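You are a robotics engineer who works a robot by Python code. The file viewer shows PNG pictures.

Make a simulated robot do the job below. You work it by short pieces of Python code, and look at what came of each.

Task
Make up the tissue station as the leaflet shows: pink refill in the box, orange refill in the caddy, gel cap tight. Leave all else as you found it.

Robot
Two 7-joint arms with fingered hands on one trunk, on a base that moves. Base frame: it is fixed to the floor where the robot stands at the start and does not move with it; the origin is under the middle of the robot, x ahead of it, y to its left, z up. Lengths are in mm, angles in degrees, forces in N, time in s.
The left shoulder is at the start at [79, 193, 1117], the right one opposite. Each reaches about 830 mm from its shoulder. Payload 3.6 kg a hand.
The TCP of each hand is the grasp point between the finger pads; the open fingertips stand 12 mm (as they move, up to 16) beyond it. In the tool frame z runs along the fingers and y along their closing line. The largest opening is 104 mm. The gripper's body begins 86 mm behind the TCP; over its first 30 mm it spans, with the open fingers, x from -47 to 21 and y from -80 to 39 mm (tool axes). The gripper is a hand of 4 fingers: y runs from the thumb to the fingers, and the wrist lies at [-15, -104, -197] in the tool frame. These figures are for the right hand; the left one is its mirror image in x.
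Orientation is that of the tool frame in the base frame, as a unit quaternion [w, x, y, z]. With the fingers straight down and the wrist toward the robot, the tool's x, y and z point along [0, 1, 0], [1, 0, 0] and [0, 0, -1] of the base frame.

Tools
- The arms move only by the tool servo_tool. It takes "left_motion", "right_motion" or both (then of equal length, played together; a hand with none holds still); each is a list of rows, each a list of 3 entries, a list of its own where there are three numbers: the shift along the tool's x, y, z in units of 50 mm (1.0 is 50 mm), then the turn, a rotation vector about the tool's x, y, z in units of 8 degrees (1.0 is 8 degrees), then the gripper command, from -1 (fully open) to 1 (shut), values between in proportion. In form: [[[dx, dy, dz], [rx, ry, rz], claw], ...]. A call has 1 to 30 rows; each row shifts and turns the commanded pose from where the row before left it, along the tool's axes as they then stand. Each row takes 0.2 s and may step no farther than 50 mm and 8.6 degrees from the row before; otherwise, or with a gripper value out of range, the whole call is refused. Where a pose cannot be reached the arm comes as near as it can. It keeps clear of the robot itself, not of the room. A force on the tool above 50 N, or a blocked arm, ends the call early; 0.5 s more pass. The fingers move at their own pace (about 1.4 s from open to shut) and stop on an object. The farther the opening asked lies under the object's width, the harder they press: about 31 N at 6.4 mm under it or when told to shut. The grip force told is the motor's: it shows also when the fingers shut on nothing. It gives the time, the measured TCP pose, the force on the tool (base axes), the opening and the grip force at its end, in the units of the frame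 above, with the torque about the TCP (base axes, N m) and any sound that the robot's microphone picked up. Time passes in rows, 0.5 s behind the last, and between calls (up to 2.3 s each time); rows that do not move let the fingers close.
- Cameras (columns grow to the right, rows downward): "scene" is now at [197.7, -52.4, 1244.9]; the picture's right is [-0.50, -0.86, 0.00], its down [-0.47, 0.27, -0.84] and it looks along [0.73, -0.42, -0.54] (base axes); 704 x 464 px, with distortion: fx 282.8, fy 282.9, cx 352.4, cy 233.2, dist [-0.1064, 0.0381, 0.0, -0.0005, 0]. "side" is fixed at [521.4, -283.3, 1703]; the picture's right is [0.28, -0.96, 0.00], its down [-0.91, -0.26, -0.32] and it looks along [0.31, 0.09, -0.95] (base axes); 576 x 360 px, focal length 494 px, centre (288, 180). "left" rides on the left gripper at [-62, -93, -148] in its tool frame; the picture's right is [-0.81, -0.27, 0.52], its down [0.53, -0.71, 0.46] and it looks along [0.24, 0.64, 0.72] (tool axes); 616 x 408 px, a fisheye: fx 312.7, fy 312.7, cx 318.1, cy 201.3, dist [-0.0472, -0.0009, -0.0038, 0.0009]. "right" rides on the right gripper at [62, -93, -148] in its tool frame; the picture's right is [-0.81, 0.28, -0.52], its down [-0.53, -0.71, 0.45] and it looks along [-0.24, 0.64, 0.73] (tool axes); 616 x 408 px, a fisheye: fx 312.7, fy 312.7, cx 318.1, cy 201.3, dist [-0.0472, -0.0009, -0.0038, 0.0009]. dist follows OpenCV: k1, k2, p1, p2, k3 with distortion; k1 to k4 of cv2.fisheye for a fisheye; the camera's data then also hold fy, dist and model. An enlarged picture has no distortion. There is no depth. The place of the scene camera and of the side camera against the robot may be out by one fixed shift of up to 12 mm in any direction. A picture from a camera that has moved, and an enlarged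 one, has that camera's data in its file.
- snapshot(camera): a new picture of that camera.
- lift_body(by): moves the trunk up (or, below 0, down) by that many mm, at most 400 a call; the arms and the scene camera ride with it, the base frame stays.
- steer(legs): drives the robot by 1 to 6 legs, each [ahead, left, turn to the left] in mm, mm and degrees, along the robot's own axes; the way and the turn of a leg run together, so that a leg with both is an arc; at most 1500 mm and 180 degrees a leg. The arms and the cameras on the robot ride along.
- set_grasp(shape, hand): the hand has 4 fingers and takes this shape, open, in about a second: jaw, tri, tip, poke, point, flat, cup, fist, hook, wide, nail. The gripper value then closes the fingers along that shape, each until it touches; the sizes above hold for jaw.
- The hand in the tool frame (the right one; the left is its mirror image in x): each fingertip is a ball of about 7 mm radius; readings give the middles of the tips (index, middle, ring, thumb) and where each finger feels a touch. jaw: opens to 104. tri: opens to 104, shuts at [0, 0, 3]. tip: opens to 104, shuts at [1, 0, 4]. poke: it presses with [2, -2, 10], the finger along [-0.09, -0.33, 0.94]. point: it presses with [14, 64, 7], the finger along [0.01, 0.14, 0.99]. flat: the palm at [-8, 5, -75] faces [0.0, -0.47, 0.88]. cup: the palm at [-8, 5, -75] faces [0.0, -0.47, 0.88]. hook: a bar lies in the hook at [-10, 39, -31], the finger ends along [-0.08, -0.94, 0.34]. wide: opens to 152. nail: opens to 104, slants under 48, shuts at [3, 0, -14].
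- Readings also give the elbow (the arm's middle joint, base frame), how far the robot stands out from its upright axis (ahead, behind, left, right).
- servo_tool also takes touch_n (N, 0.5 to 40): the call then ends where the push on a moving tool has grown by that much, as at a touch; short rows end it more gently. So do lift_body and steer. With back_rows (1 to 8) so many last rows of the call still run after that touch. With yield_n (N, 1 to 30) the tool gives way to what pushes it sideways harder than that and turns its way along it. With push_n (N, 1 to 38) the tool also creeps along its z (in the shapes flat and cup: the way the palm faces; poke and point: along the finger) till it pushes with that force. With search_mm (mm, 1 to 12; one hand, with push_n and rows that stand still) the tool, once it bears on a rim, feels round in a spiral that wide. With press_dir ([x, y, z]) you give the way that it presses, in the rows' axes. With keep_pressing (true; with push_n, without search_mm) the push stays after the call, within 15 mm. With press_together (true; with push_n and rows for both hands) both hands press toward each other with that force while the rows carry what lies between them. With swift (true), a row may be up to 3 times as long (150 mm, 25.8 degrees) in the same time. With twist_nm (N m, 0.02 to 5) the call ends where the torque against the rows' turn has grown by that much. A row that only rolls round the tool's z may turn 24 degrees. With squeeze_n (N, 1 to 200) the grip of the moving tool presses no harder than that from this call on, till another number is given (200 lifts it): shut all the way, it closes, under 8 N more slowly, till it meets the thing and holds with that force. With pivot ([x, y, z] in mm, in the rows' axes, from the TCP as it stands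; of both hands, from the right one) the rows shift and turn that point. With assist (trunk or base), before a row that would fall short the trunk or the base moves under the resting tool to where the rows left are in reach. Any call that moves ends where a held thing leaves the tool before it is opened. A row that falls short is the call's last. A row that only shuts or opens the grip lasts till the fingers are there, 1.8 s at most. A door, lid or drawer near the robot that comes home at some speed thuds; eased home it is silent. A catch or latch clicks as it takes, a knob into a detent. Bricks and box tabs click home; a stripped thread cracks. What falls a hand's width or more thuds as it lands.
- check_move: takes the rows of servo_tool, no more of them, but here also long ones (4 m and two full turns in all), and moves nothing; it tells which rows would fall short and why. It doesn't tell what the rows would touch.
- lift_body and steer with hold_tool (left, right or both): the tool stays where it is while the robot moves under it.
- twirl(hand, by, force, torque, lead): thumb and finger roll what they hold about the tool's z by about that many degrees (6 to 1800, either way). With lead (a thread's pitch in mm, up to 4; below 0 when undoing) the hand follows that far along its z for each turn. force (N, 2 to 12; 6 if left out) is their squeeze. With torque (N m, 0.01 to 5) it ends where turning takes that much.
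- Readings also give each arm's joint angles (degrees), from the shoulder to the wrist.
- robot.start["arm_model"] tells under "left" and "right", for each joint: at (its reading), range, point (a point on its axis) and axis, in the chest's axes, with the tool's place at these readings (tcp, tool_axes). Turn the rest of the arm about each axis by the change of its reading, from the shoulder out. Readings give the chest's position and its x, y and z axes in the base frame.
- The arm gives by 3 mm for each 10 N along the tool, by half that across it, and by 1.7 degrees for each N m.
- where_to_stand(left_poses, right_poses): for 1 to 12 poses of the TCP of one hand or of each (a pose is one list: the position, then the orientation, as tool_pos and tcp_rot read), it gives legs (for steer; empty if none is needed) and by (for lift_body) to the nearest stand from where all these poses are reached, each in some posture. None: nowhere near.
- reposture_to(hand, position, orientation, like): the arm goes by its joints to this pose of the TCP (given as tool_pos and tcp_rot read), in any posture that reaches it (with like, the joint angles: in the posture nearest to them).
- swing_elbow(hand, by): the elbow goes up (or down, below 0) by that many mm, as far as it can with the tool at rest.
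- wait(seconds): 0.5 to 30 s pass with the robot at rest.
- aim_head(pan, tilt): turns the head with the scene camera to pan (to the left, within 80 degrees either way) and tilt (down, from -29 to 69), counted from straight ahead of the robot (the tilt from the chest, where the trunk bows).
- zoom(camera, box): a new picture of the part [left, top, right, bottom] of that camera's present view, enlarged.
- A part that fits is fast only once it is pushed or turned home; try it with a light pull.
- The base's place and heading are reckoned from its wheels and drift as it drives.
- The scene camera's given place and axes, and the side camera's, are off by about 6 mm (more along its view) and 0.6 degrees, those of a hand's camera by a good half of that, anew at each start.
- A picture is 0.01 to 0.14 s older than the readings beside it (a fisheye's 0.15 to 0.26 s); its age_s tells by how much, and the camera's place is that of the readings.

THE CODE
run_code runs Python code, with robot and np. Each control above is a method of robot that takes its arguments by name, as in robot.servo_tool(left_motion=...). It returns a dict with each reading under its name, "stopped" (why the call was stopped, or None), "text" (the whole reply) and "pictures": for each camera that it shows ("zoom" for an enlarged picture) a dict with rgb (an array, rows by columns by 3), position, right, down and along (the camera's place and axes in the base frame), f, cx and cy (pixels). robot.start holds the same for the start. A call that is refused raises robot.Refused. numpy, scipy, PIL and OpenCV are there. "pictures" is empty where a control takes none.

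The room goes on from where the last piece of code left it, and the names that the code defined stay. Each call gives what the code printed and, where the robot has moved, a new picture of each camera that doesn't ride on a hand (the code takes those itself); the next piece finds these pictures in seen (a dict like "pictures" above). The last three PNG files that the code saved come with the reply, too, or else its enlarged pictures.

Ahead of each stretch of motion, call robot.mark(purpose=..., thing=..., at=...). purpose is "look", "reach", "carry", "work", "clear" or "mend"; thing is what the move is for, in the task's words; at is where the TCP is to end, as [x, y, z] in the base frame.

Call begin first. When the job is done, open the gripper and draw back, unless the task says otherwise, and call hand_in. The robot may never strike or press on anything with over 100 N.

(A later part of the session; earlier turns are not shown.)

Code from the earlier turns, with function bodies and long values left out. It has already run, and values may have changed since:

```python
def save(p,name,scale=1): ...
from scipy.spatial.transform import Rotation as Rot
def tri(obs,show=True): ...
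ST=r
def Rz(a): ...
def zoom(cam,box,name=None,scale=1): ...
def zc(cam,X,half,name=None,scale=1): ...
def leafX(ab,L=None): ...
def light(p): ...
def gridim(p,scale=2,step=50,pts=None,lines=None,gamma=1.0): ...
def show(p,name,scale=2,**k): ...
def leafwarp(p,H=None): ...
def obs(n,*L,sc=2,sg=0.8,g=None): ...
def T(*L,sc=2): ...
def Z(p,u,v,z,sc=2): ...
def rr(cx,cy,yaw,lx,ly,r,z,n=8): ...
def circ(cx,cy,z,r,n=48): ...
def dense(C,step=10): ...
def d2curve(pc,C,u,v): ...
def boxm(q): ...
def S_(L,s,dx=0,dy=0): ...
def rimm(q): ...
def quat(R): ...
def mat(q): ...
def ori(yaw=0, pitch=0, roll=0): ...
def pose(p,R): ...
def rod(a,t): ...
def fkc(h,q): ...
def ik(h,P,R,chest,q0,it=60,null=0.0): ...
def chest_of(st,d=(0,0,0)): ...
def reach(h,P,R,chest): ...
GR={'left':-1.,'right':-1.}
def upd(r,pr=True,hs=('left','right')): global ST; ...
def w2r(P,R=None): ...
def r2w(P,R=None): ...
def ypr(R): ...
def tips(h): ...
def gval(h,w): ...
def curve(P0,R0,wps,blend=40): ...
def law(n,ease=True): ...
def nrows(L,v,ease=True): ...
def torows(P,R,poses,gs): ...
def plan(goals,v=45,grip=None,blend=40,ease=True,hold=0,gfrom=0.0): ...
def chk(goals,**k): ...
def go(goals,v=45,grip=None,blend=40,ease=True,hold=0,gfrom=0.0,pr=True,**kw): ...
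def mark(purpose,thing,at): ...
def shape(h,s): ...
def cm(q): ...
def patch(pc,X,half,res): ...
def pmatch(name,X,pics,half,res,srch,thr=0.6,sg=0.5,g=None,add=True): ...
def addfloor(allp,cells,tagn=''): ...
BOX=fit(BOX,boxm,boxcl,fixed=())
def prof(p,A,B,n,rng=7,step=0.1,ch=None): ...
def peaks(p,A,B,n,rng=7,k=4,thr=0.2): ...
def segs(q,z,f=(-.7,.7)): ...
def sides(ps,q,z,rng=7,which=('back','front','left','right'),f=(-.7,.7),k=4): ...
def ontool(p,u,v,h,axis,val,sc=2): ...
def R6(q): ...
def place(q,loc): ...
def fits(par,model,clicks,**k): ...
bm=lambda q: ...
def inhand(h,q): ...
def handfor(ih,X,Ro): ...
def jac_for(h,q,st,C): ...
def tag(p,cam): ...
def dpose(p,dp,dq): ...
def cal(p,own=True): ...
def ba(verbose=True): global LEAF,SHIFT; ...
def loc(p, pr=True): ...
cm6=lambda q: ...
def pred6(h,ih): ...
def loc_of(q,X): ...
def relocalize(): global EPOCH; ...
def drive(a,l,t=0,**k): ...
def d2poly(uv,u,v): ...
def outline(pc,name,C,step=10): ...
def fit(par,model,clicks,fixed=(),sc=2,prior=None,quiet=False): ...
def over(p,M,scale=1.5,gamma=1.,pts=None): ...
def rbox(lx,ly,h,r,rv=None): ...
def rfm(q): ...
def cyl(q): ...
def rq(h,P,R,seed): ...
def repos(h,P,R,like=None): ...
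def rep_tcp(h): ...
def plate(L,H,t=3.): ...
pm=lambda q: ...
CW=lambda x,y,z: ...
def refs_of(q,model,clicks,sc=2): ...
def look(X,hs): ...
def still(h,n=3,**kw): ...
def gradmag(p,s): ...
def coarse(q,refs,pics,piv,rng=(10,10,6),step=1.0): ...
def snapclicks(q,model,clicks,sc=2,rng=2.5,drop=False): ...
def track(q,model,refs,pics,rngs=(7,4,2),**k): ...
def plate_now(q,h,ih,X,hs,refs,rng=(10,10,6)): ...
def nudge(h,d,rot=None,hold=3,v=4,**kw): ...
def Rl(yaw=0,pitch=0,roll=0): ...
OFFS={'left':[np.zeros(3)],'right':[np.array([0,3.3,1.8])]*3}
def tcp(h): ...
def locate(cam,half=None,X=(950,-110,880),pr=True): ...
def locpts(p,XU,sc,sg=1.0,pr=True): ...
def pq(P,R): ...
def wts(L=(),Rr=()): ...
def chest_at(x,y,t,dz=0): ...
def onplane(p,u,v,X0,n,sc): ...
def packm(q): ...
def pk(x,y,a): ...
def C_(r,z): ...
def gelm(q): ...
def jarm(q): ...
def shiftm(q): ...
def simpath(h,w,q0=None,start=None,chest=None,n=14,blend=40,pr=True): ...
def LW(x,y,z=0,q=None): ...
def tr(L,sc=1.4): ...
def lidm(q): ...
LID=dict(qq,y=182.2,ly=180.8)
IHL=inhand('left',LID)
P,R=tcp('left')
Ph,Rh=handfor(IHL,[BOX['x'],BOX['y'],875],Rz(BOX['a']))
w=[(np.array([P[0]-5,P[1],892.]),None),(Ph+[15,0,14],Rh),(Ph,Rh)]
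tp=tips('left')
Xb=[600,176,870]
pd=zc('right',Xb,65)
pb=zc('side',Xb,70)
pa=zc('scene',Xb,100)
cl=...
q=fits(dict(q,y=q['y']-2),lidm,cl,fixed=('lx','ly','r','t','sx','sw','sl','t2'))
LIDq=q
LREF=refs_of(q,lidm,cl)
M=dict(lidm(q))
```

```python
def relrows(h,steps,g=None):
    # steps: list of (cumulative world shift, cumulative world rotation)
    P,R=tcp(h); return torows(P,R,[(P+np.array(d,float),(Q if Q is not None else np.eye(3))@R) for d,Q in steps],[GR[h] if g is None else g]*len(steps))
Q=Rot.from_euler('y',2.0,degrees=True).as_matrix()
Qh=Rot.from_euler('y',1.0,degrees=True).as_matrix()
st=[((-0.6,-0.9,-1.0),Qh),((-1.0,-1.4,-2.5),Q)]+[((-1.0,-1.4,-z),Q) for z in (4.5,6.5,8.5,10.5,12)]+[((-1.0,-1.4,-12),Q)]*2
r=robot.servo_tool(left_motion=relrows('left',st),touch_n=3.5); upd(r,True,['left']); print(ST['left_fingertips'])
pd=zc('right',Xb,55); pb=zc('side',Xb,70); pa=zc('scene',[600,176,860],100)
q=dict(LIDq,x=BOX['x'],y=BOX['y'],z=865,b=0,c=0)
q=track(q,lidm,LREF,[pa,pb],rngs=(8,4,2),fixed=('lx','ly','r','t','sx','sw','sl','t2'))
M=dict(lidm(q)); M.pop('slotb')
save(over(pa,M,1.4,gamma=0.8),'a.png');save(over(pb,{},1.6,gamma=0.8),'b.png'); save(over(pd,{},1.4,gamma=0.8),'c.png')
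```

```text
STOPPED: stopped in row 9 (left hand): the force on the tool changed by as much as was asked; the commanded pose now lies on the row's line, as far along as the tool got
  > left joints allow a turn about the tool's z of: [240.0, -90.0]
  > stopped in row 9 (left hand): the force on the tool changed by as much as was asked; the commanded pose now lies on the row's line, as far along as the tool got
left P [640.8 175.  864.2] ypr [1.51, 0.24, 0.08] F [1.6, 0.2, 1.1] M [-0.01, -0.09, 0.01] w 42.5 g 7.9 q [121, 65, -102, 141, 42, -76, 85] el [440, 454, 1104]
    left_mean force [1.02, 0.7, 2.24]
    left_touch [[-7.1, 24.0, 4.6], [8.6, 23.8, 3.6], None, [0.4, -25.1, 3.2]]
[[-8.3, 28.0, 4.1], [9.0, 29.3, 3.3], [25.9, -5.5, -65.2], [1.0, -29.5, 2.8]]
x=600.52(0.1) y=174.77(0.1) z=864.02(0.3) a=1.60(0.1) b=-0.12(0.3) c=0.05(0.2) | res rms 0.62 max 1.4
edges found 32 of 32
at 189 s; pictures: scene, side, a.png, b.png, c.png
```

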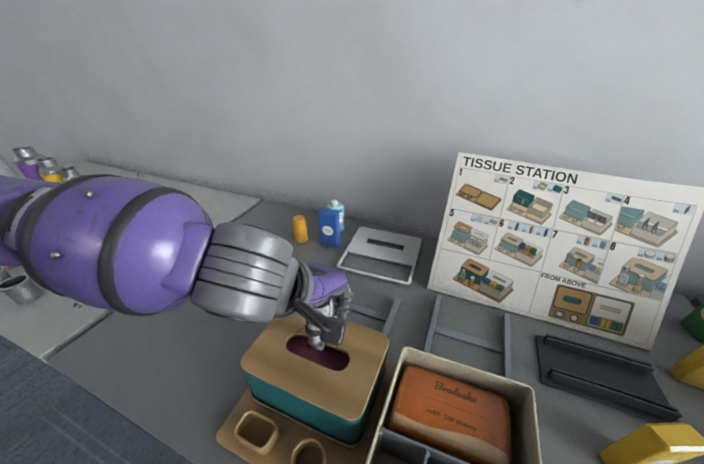

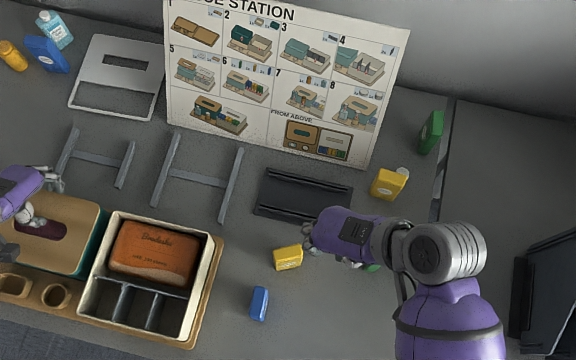

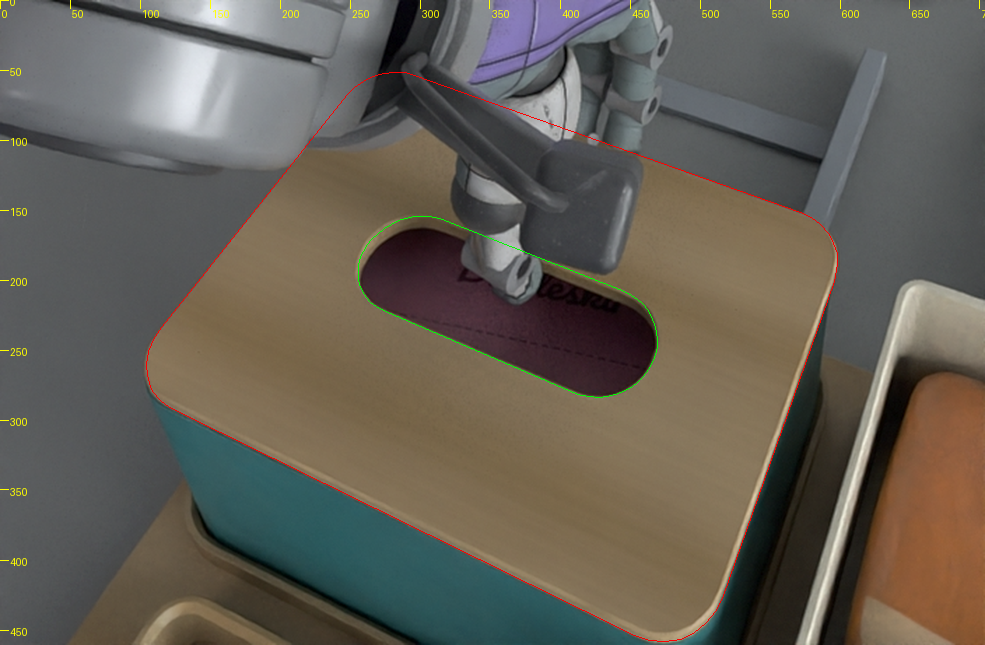

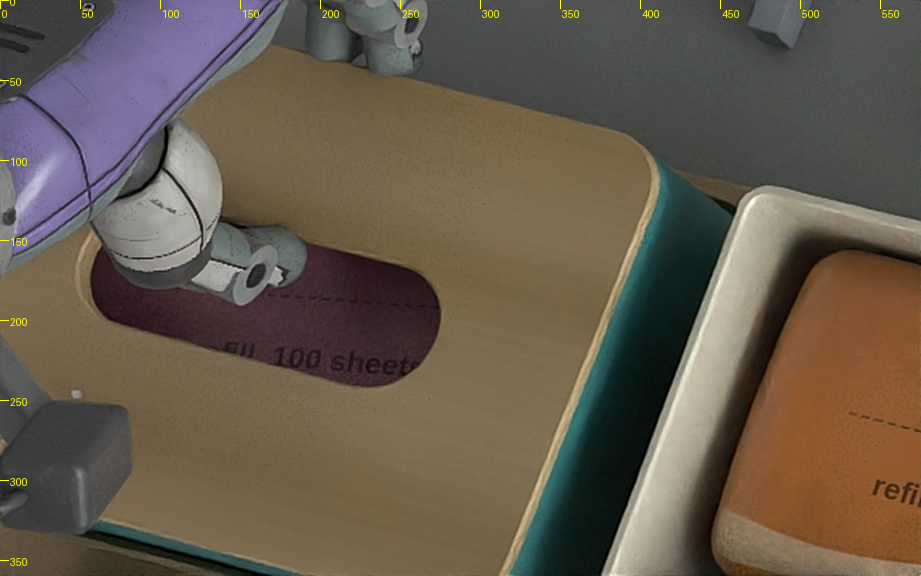

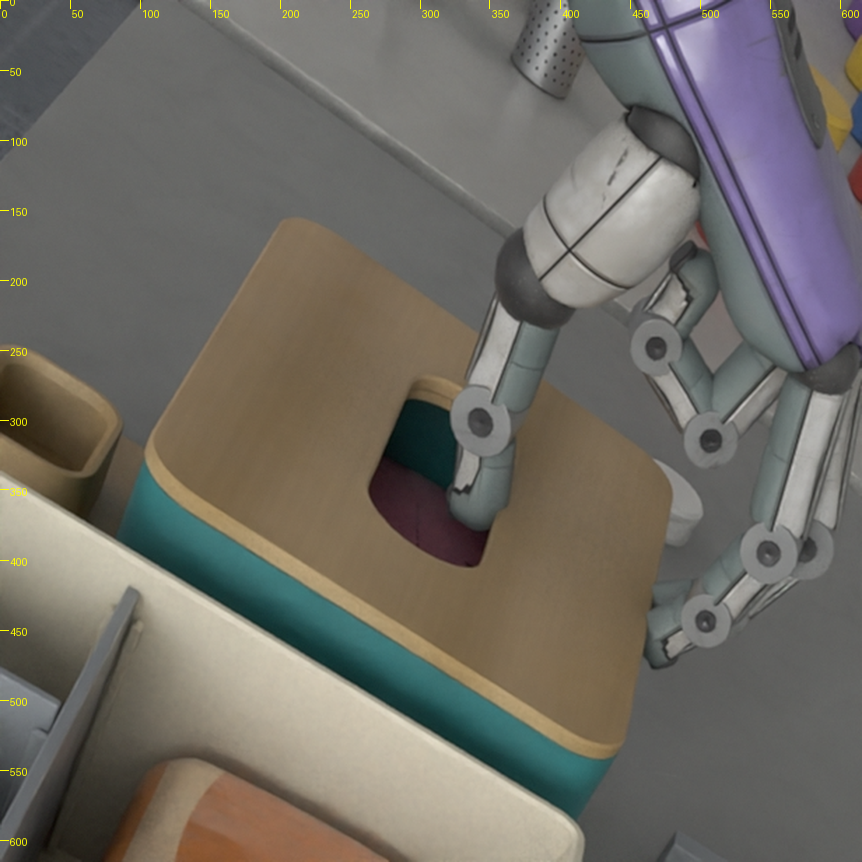

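```python
Xv=[958,205,770]
C1=zc('scene',Xv,55); C2=zc('side',Xv,70); C3=zc('right',Xv,40); C4=zc('left',Xv,60)
show(C1,'a.png',1.6); show(C2,'b.png',1.8); show(C3,'c.png',1.5,gamma=0.8)
```

```text
at 189 s; pictures: a.png, b.png, c.png
```

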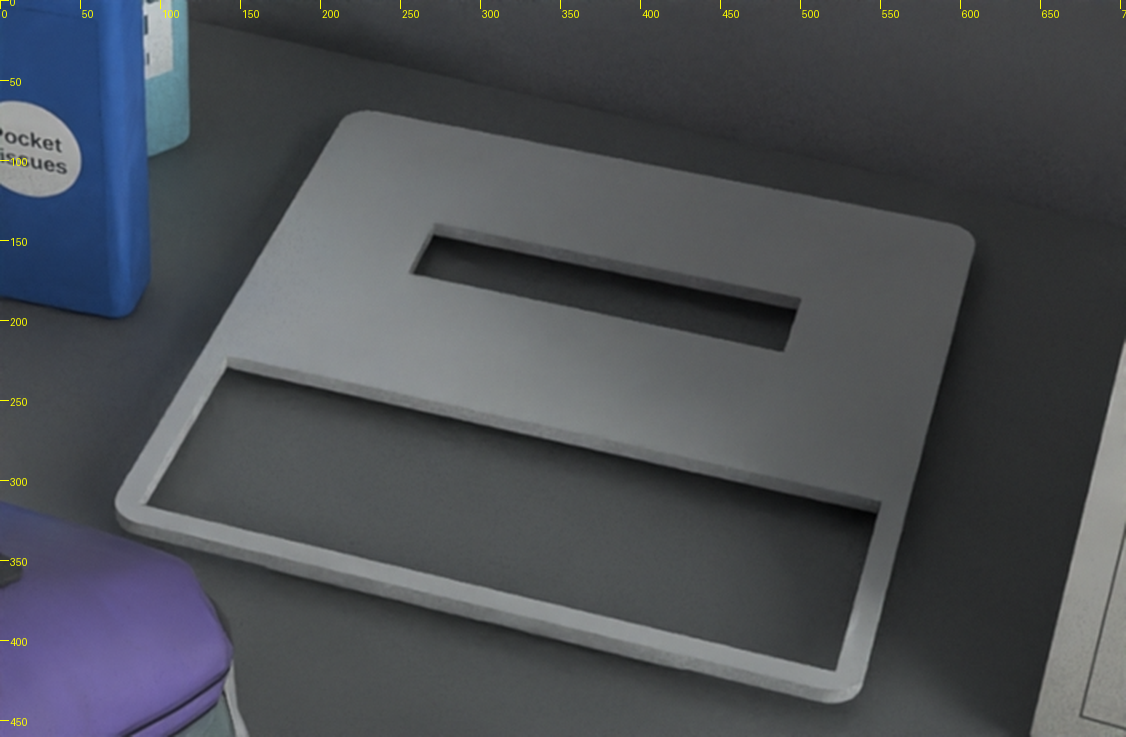

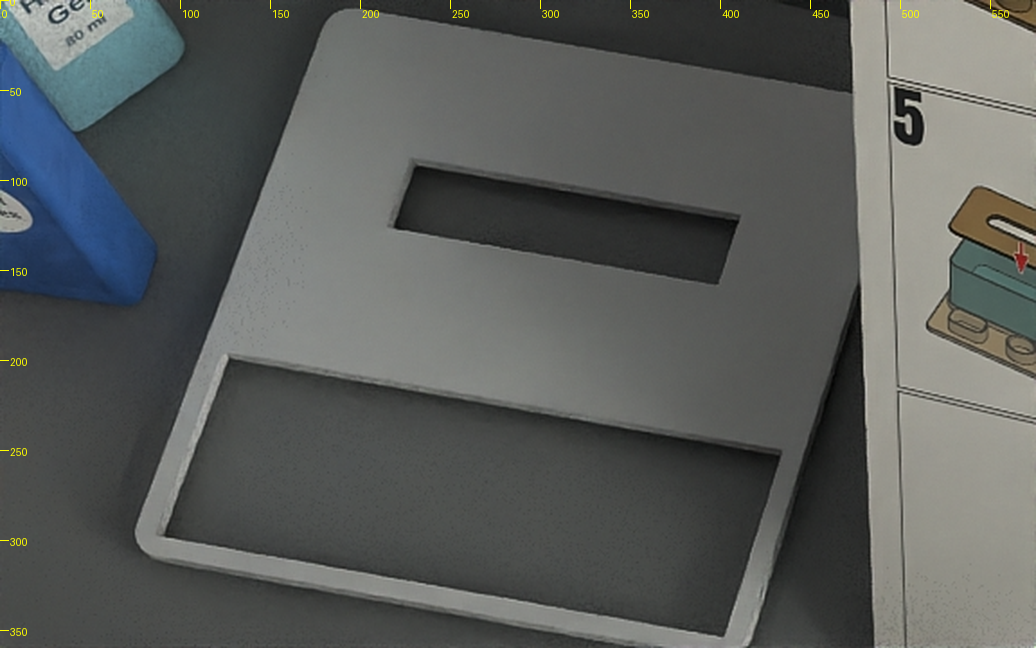

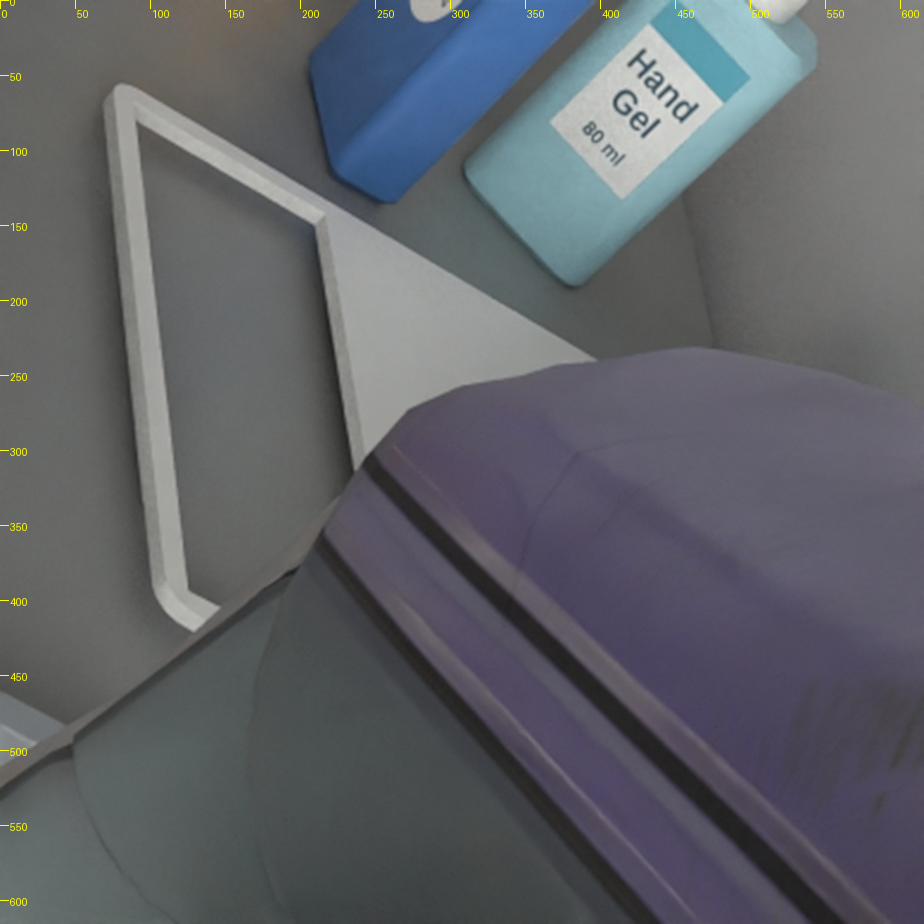

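```python
pA=zoom('scene',[440,205,560,284]); pB=zoom('scene',[545,215,690,310]); pC=zoom('scene',[440,250,650,350])
save(pA['rgb'],'a.png',1.6); save(pB['rgb'],'b.png',1.6); save(pC['rgb'],'c.png',1.6)
```

```text
at 189 s; pictures: a.png, b.png, c.png
```

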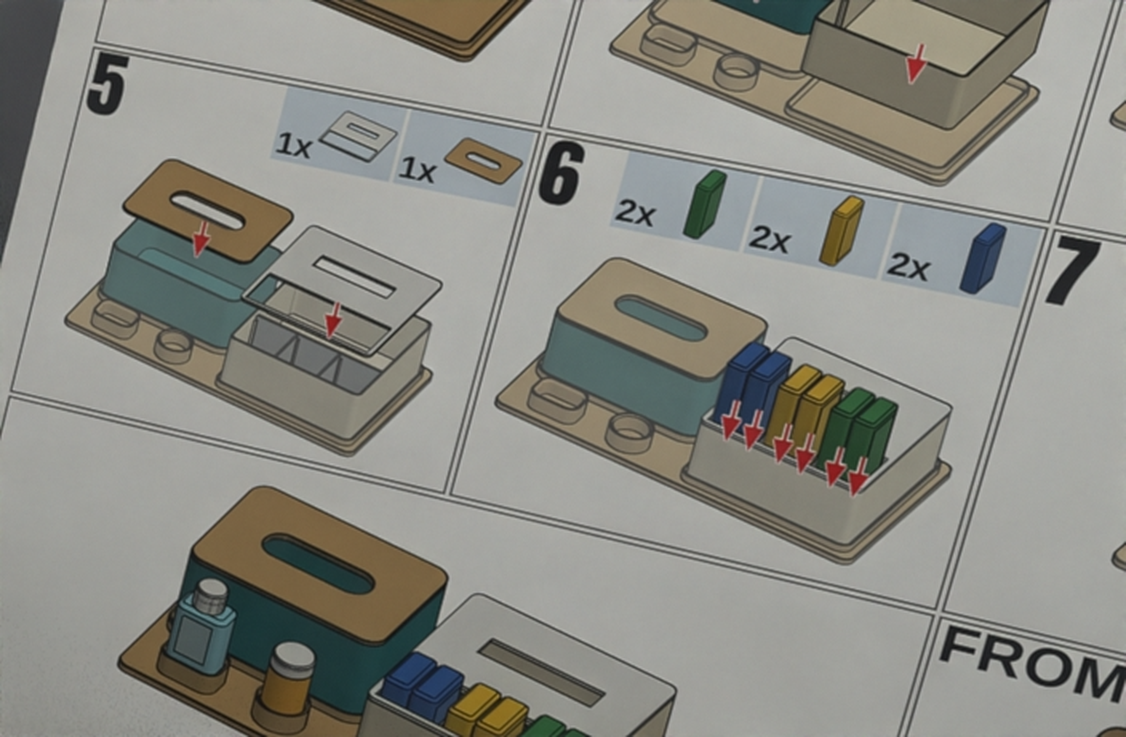

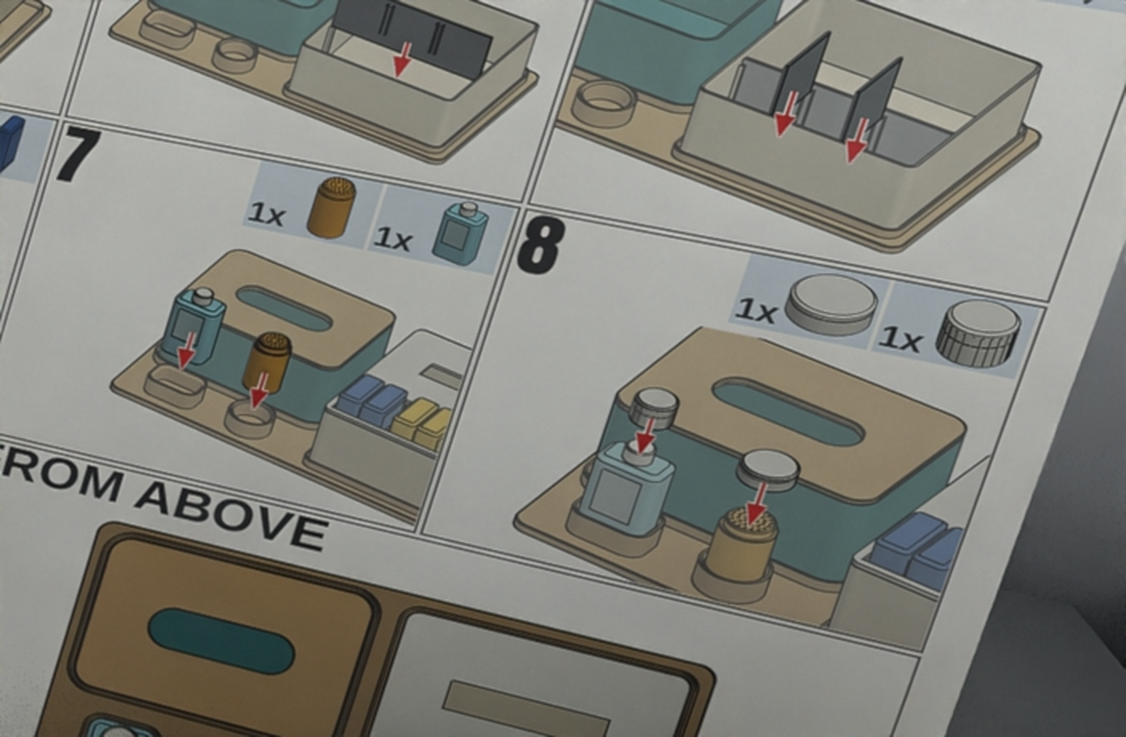

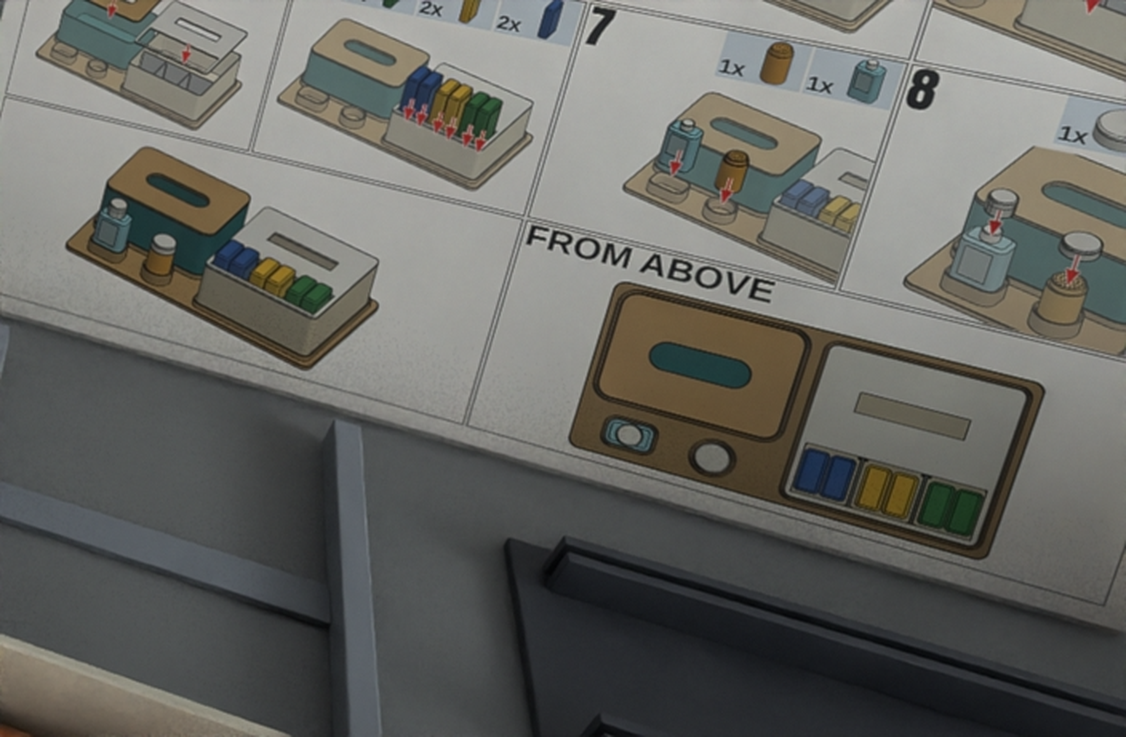

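```python
def rect(x0,x1,w,z): return np.array([[x0,-w/2,z],[x0,w/2,z],[x1,w/2,z],[x1,-w/2,z],[x0,-w/2,z]],float)
def covm(q):
    top=rr(0,0,0,q['lx'],q['ly'],q['r'],0); bot=rr(0,0,0,q['lx'],q['ly'],q['r'],-q['t'])
    return place(q,dict(H=np.vstack([top,bot]),top=top,win=rect(q['w0'],q['w1'],q['ww'],0),winb=rect(q['w0'],q['w1'],q['ww'],-q['t']),slot=rect(q['s0'],q['s1'],q['sw'],0),slotb=rect(q['s0'],q['s1'],q['sw'],-q['t'])))
ccl=[(C1,'H',S_([(450,125),(650,165),(900,215),(310,176),(230,310),(150,441),(968,280),(920,460),(875,650),(200,544),(760,688),(120,520),(850,699),(350,114),(970,233)],1.6)),
    (C1,'top',S_([(300,556),(550,617),(750,668)],1.6)),
    (C1,'win',S_([(250,529),(500,588),(750,650),(300,373),(550,428),(800,484),(868,545),(847,628),(200,398),(165,460)],1.6)),
    (C1,'winb',S_([(300,383),(550,440),(800,496)],1.6)),
    (C1,'slot',S_([(500,236),(620,261),(740,285),(480,288),(600,313),(720,339),(792,325),(422,248)],1.6)),
    (C1,'slotb',S_([(500,248),(620,273),(740,297)],1.6)),
    (C2,'H',S_([(420,20),(600,51),(800,84),(300,85),(230,275),(160,460),(250,575),(600,633),(820,420),(770,590)],1.8)),
    (C2,'win',S_([(300,560),(500,595),(680,628),(320,370),(500,402),(700,437),(768,495),(738,590),(205,400),(172,490)],1.8)),
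    (C2,'winb',S_([(320,376),(500,408),(700,443)],1.8)),
    (C2,'slot',S_([(480,170),(600,191),(700,207),(450,237),(560,256),(670,275),(729,250),(400,192)],1.8)),
    (C2,'slotb',S_([(480,177),(600,197),(700,213)],1.8))]
COV=fits(dict(x=962,y=203,z=770.9,a=5.2,lx=183,ly=176,r=9,t=4,w0=-85,w1=-26,ww=165,s0=20,s1=44,sw=100),covm,ccl)
save(over(C1,covm(COV),1.6),'a.png'); save(over(C2,covm(COV),1.8),'b.png'); save(over(C4,covm(COV),1.5),'c.png')
```

```text
x=959.85(0.2) y=202.14(0.1) z=771.05(0.2) a=5.10(0.1) lx=183.27(0.3) ly=178.28(0.2) r=5.92(0.6) t=3.86(0.2) w0=-86.93(0.2) w1=-27.14(0.2) ww=166.46(0.2) s0=21.47(0.2) s1=45.40(0.2) sw=100.01(0.4) | res rms 0.92 max 3.2
at 189 s; pictures: a.png, b.png, c.png
```

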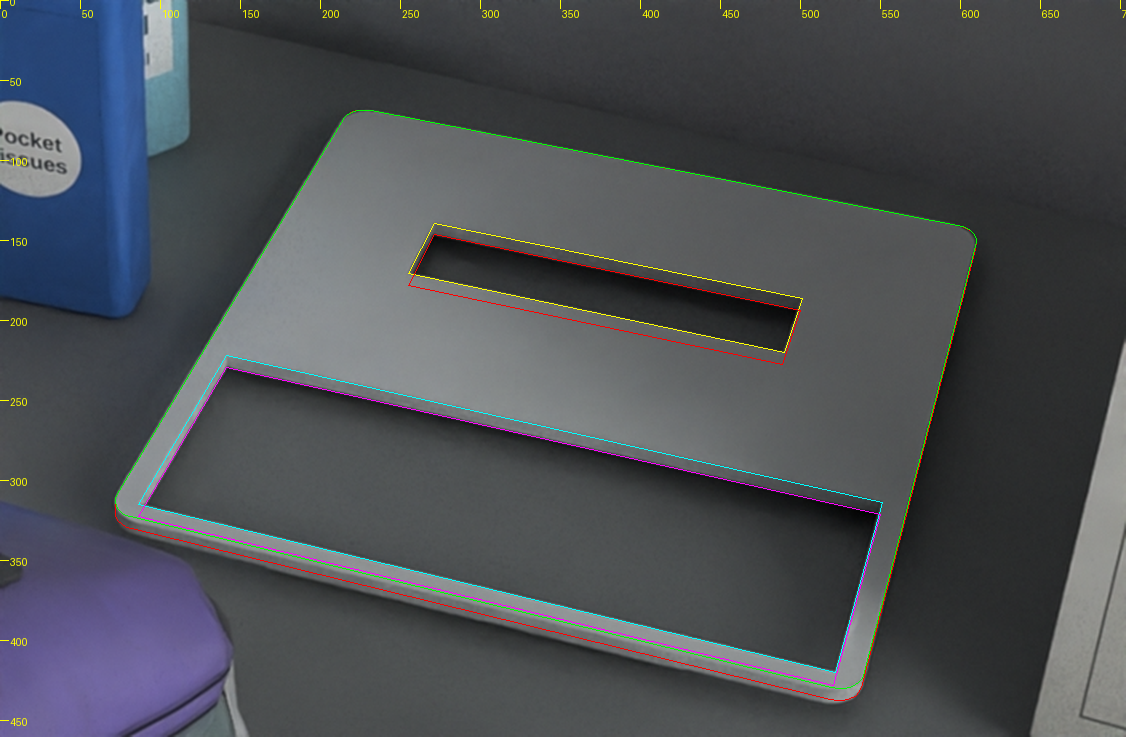

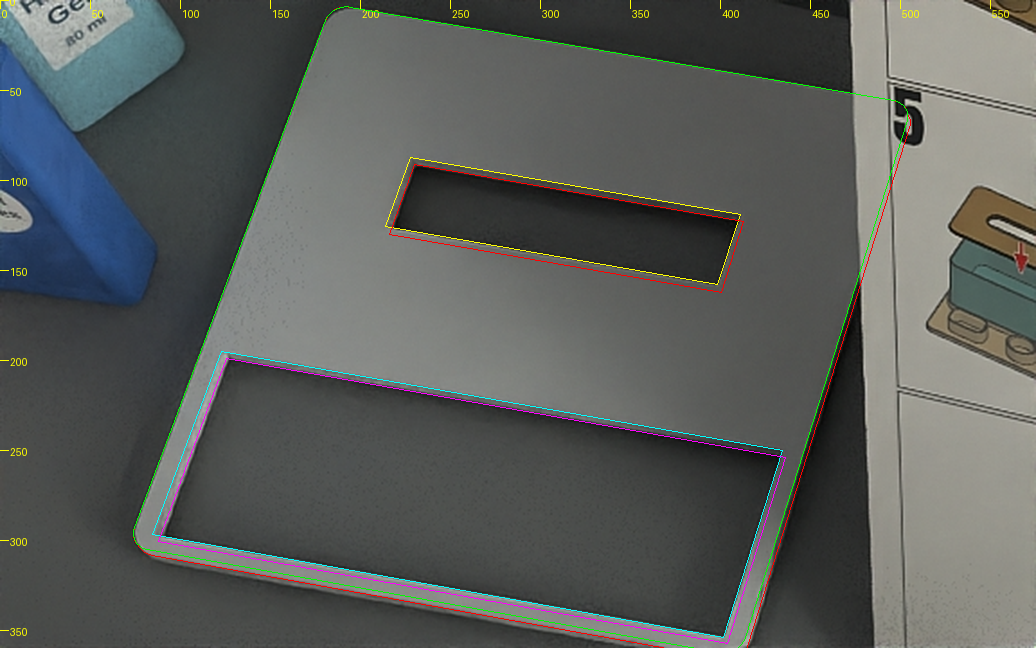

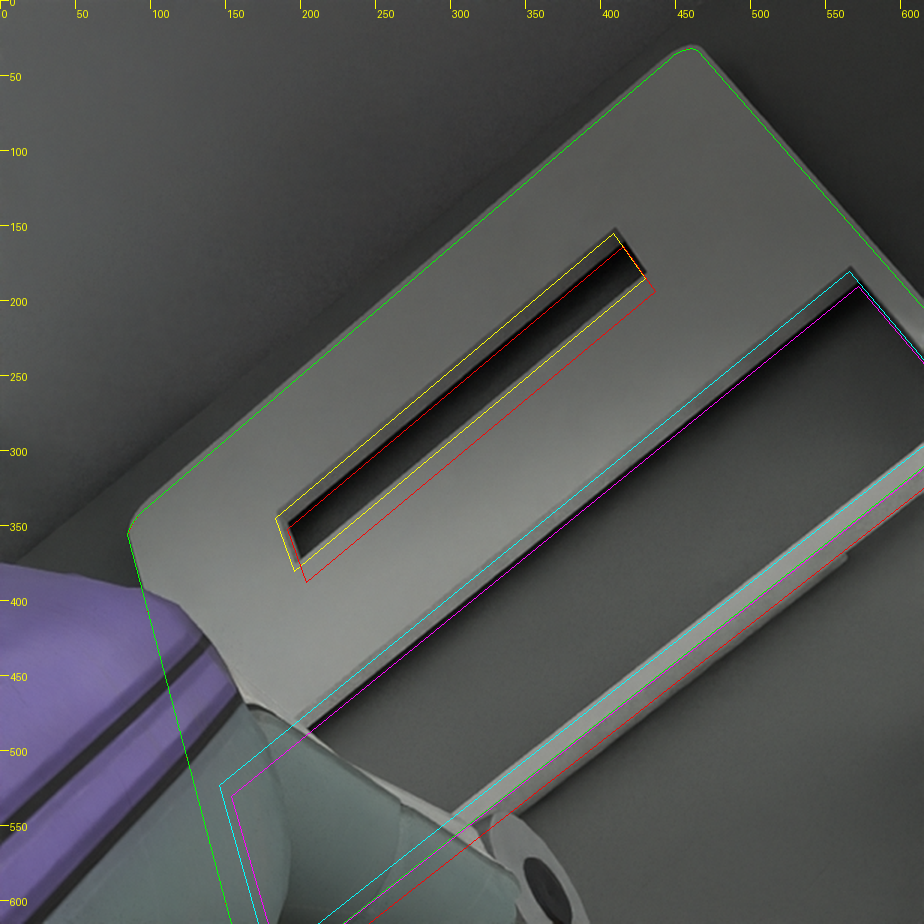

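```python
print(np.round(leafX(np.array([[0,0],[400,0],[0,290],[400,290.]])),0))
Gc=LW((COV['w1']+COV['s0'])/2-1.2,0,0,COV); Gc[2]=772.7; Rc=ori(COV['a'],1.0); print(Gc)
P,R=tcp('left')
w=[(P+[0,0,30],R),(np.array([760,185,890.]),Rc),(Gc+[-15,0,60],Rc),(Gc+[0,0,20],Rc)]
chk({'left':w+[(Gc,Rc)]})
Tc=CW(-3.6,-0.8,862); Rt=ori(2.1,1)
w2=[(Gc+[0,0,25],Rc),(Gc+[-110,-5,120],Rc),(np.array([680,60,900.]),Rt),(Tc+[0,0,20],Rt),(Tc,Rt)]
o=simpath('left',w+[(Gc,Rc)]+w2,n=16,blend=20)
chk({'left':[(P+[0,0,30],R),(np.array([680,60,900.]),Rt),(Tc+[0,0,20],Rt),(Tc,Rt)]})
```

```text
[[ 891.   72.  779.]
 [ 902. -328.  779.]
 [1035.   76. 1030.]
 [1046. -324. 1030.]]
[955.8 201.8 772.7]
11 rows: every row is in reach
left fingertips at the last pose, as now bent (base frame): [[983.0, 197.0, 768.0], [983.0, 214.0, 768.0], [946.0, 227.0, 837.0], [924.0, 201.0, 768.0]]
[641 175 864] True q [121, 65, -102, 140, 42, -76, 85] el [438, 456, 1105] wr [535, 187, 1061]
[670 177 893] True q [125, 64, -99, 135, 49, -76, 81] el [446, 451, 1118] wr [563, 188, 1090]
[729 182 891] True q [125, 58, -99, 123, 51, -72, 76] el [470, 435, 1118] wr [621, 190, 1087]
[786 187 882] True q [123, 52, -99, 109, 52, -67, 71] el [495, 414, 1114] wr [677, 193, 1077]
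[843 193 864] True q [121, 46, -99, 93, 55, -60, 65] el [520, 388, 1106] wr [733, 198, 1059]
[899 198 846] True q [119, 37, -98, 74, 59, -54, 55] el [547, 351, 1094] wr [790, 203, 1041]
[946 202 819] True q [115, 27, -97, 52, 66, -47, 43] el [570, 301, 1074] wr [837, 207, 1014]
[956 202 784] True q [111, 22, -96, 42, 68, -42, 38] el [575, 275, 1052] wr [847, 207, 979]
[921 200 827] True q [117, 33, -99, 64, 62, -50, 50] el [558, 329, 1083] wr [813, 206, 1023]
[877 198 866] True q [121, 41, -99, 83, 59, -57, 58] el [535, 369, 1107] wr [768, 204, 1061]
[832 185 893] True q [125, 47, -98, 97, 57, -64, 65] el [517, 392, 1121] wr [723, 191, 1089]
[786 148 895] True q [125, 47, -99, 109, 54, -70, 74] el [516, 393, 1123] wr [677, 155, 1091]
[741 110 897] True q [126, 45, -98, 119, 52, -77, 83] el [522, 385, 1125] wr [632, 119, 1093]
[695  72 899] True q [126, 41, -98, 127, 51, -84, 92] el [537, 366, 1126] wr [586, 83, 1095]
[649  35 895] True q [125, 34, -98, 133, 50, -92, 103] el [557, 333, 1123] wr [541, 46, 1090]
[604  -2 887] True q [123, 24, -98, 136, 50, -100, 113] el [578, 285, 1114] wr [495, 9, 1082]
[574 -26 862] True q [119, 16, -101, 137, 48, -104, 121] el [589, 244, 1094] wr [465, -15, 1057]
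9 rows: every row is in reach
left fingertips at the last pose, as now bent (base frame): [[601.0, -33.0, 857.0], [601.0, -16.0, 857.0], [565.0, -1.0, 925.0], [542.0, -26.0, 857.0]]
at 189 s; pictures: scene, side
```

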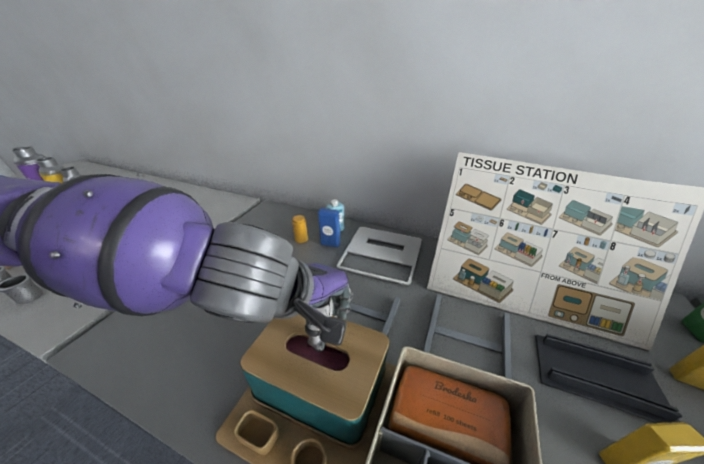

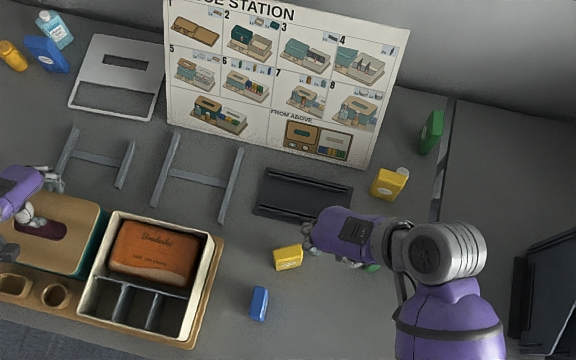

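```python
g=gval('left',56)
mark('clear','wooden lid',[641,175,895])
r=robot.servo_tool(left_motion=[[[0,0,0],[0,0,0],g]]); GR['left']=g; upd(r,False)
P,R=tcp('left')
mark('reach','white cover',Gc.tolist())
w=[(P+[0,0,32],R),(np.array([760,185,890.]),Rc),(Gc+[-15,0,60],Rc),(Gc+[0,0,17],Rc)]
r=go({'left':w},v=40,blend=20,hold=1)
print(ST['left_fingertips']); tp=tips('left'); print(tp)
pa=zc('scene',Gc+[0,0,10],45); pb=zc('side',Gc,48); pl_=zc('left',Gc,110)
save(over(pa,covm(COV),1.4,gamma=0.8,pts=tp),'a.png'); save(over(pb,covm(COV),1.6,gamma=0.8,pts=tp),'b.png'); save(over(pl_,covm(COV),1.4,gamma=0.8,pts=tp),'c.png')
```

```text
> left joints allow a turn about the tool's z of: [20.0, -40.0]
left P [958.1 202.1 790. ] ypr [5.15, 0.89, 0.04] F [0.3, -0.2, -0.4] M [-0.02, 0.01, -0.04] w 56.0 g 0.2 q [110, 22, -94, 42, 66, -44, 38] el [574, 279, 1053]
[[-9.3, 34.8, 4.0], [9.4, 35.5, 3.8], [24.5, -7.1, -55.3], [-0.8, -35.5, 2.6]]
[[993.6 196.  786.5]
 [992.6 214.7 786.8]
 [947.9 225.8 845.2]
 [922.8 198.1 786.8]]
at 193 s; pictures: scene, side, a.png, b.png, c.png
```

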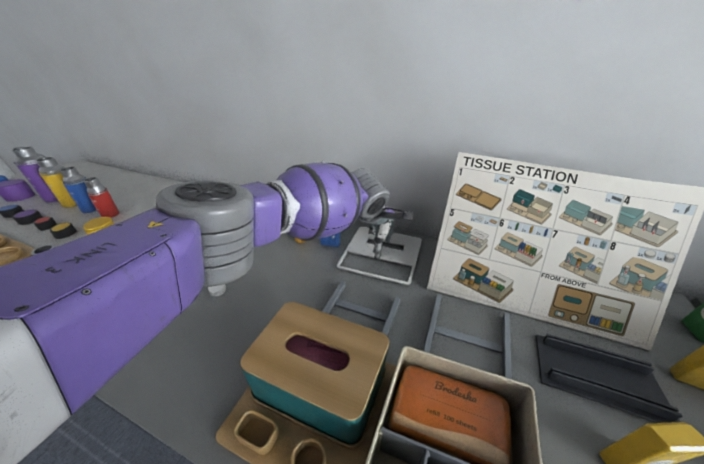

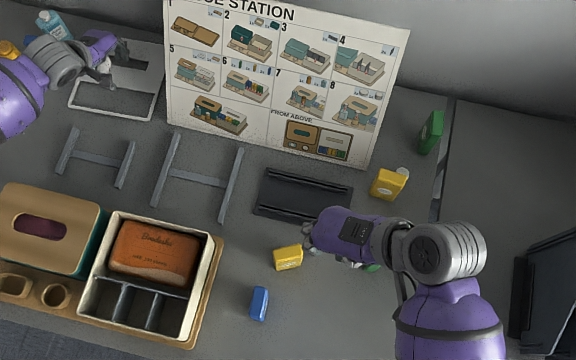

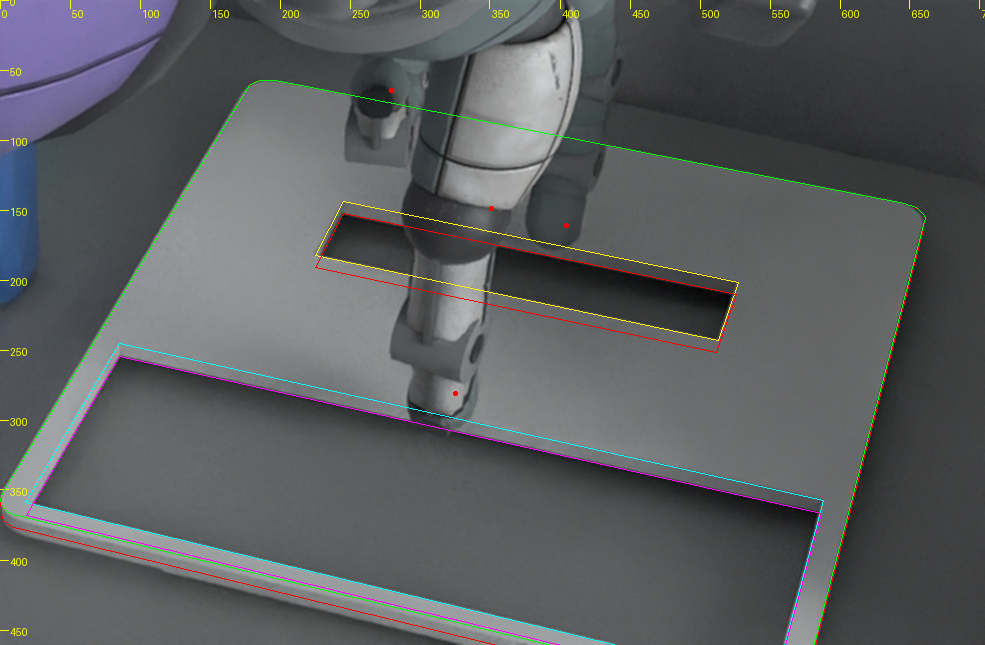

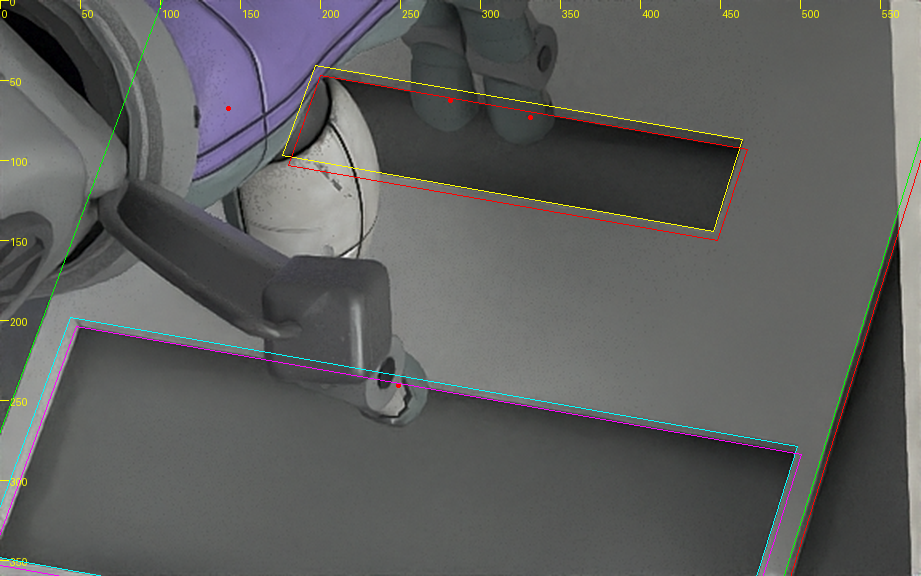

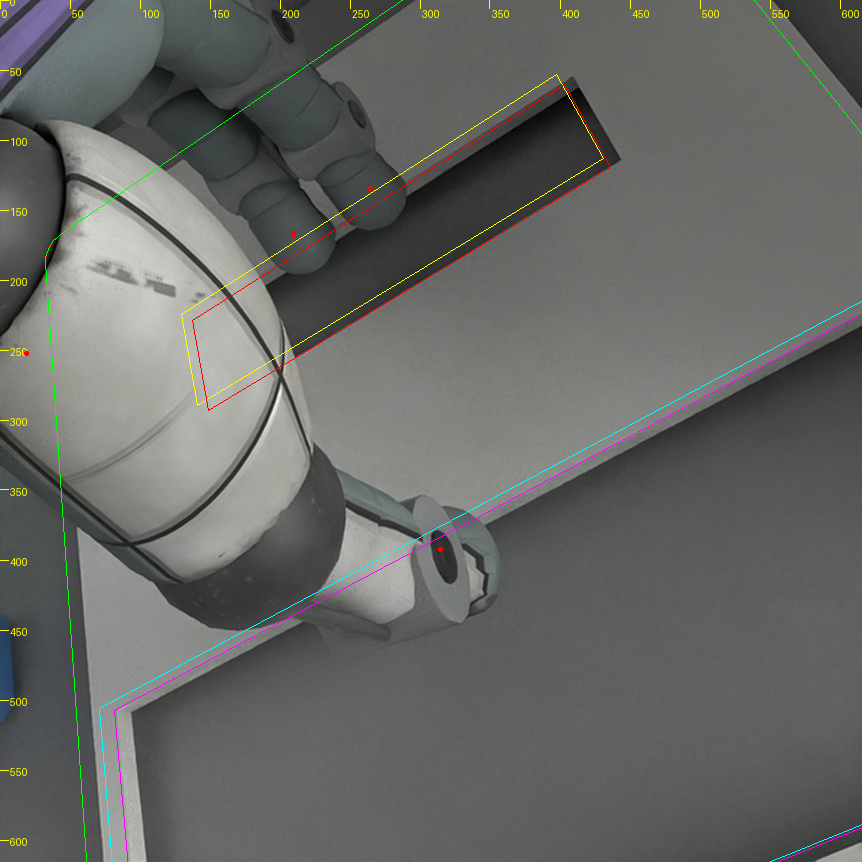

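```python
def tr2(L): return tri([(cal(p),u/s,v/s) for p,u,v,s in L])
a=tr2([(pa,556,219,1.4),(pb,521,112,1.6)]); print(a-tp[0], R6(COV).T@(a-LW(0,0,0,COV)))
a=tr2([(pa,443,398,1.4),(pb,396,394,1.6)]); print(a-tp[3], R6(COV).T@(a-LW(0,0,0,COV)))
Mc=covm(COV)
def shm(q): return {k:v-[q['x'],q['y'],q['z']] for k,v in Mc.items()}
cl=[(pl_,'slot',S_([(450,155),(520,110),(595,115),(610,142),(560,195),(450,263),(340,331)],1.4)),(pl_,'win',S_([(600,448),(750,368),(850,314),(160,687),(280,622),(120,760),(128,840)],1.4)),(pl_,'top',S_([(80,560),(92,700),(103,840),(790,42),(850,112)],1.4))]
dl=fits(dict(x=0,y=0,z=0),shm,cl)
print('true-pred by hand cam',np.array([dl['x'],dl['y'],dl['z']])-OFFS['left'][0])
for X in tp: print(R6(COV).T@(X-LW(0,0,0,COV)))
```

```text
[994.1 198.6 787.2] res [0.3 0.3]
[0.5 2.6 0.7] [33.8 -6.6 16.2]
[922.2 200.  784.5] res [0.9 0.9]
[-0.6  1.9 -2.4] [-37.7   1.2  13.4]
x=0.05(0.1) y=1.25(0.1) z=3.10(0.2) | res rms 1.84 max 4.9
true-pred by hand cam [-1.   0.4  1.5]
[33.1 -9.1 15.5]
[33.8  9.6 15.7]
[-9.8 24.6 74.1]
[-37.2  -0.7  15.8]
at 193 s; pictures: none, as the robot has not moved
```

```python
st=[((-1.5,-1.0,-2),None),((-2.3,-1.5,-5),None)]+[((-2.3,-1.5,-z),None) for z in (9,12,14,15.5,17,18,19,20,20.8)]
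r=robot.servo_tool(left_motion=relrows('left',st),touch_n=1.8); upd(r,True,['left']); print(ST['left_fingertips']); tp=tips('left')
for X in tp: print(R6(COV).T@(X-LW(0,0,0,COV)))
pa=zc('scene',Gc+[0,0,10],45); pb=zc('side',Gc,48); pl_=zc('left',Gc,110)
save(over(pa,covm(COV),1.4,gamma=0.8,pts=tp),'a.png'); save(over(pb,covm(COV),1.6,gamma=0.8,pts=tp),'b.png'); save(over(pl_,{},1.4,gamma=0.8,pts=tp),'c.png')
```

```text
STOPPED: stopped in row 9 (left hand): the force on the tool changed by as much as was asked; the commanded pose now lies on the row's line, as far along as the tool got
  > left joints allow a turn about the tool's z of: [10.0, -40.0]
  > stopped in row 9 (left hand): the force on the tool changed by as much as was asked; the commanded pose now lies on the row's line, as far along as the tool got
left P [954.6 200.7 774.2] ypr [5.32, 0.89, 0.04] F [0.5, -0.3, 0.2] M [-0.01, 0.0, 0.0] w 56.1 g 0.0 q [109, 22, -96, 42, 66, -42, 39] el [570, 274, 1045]
[[-9.3, 34.8, 4.0], [9.4, 35.5, 3.8], [24.5, -7.1, -55.3], [-0.8, -35.5, 2.6]]
[ 29.5 -10.1  -0.3]
[30.1  8.6 -0.1]
[-13.4  23.5  58.3]
[-40.8  -1.9  -0. ]
at 195 s; pictures: scene, side, a.png, b.png, c.png
```

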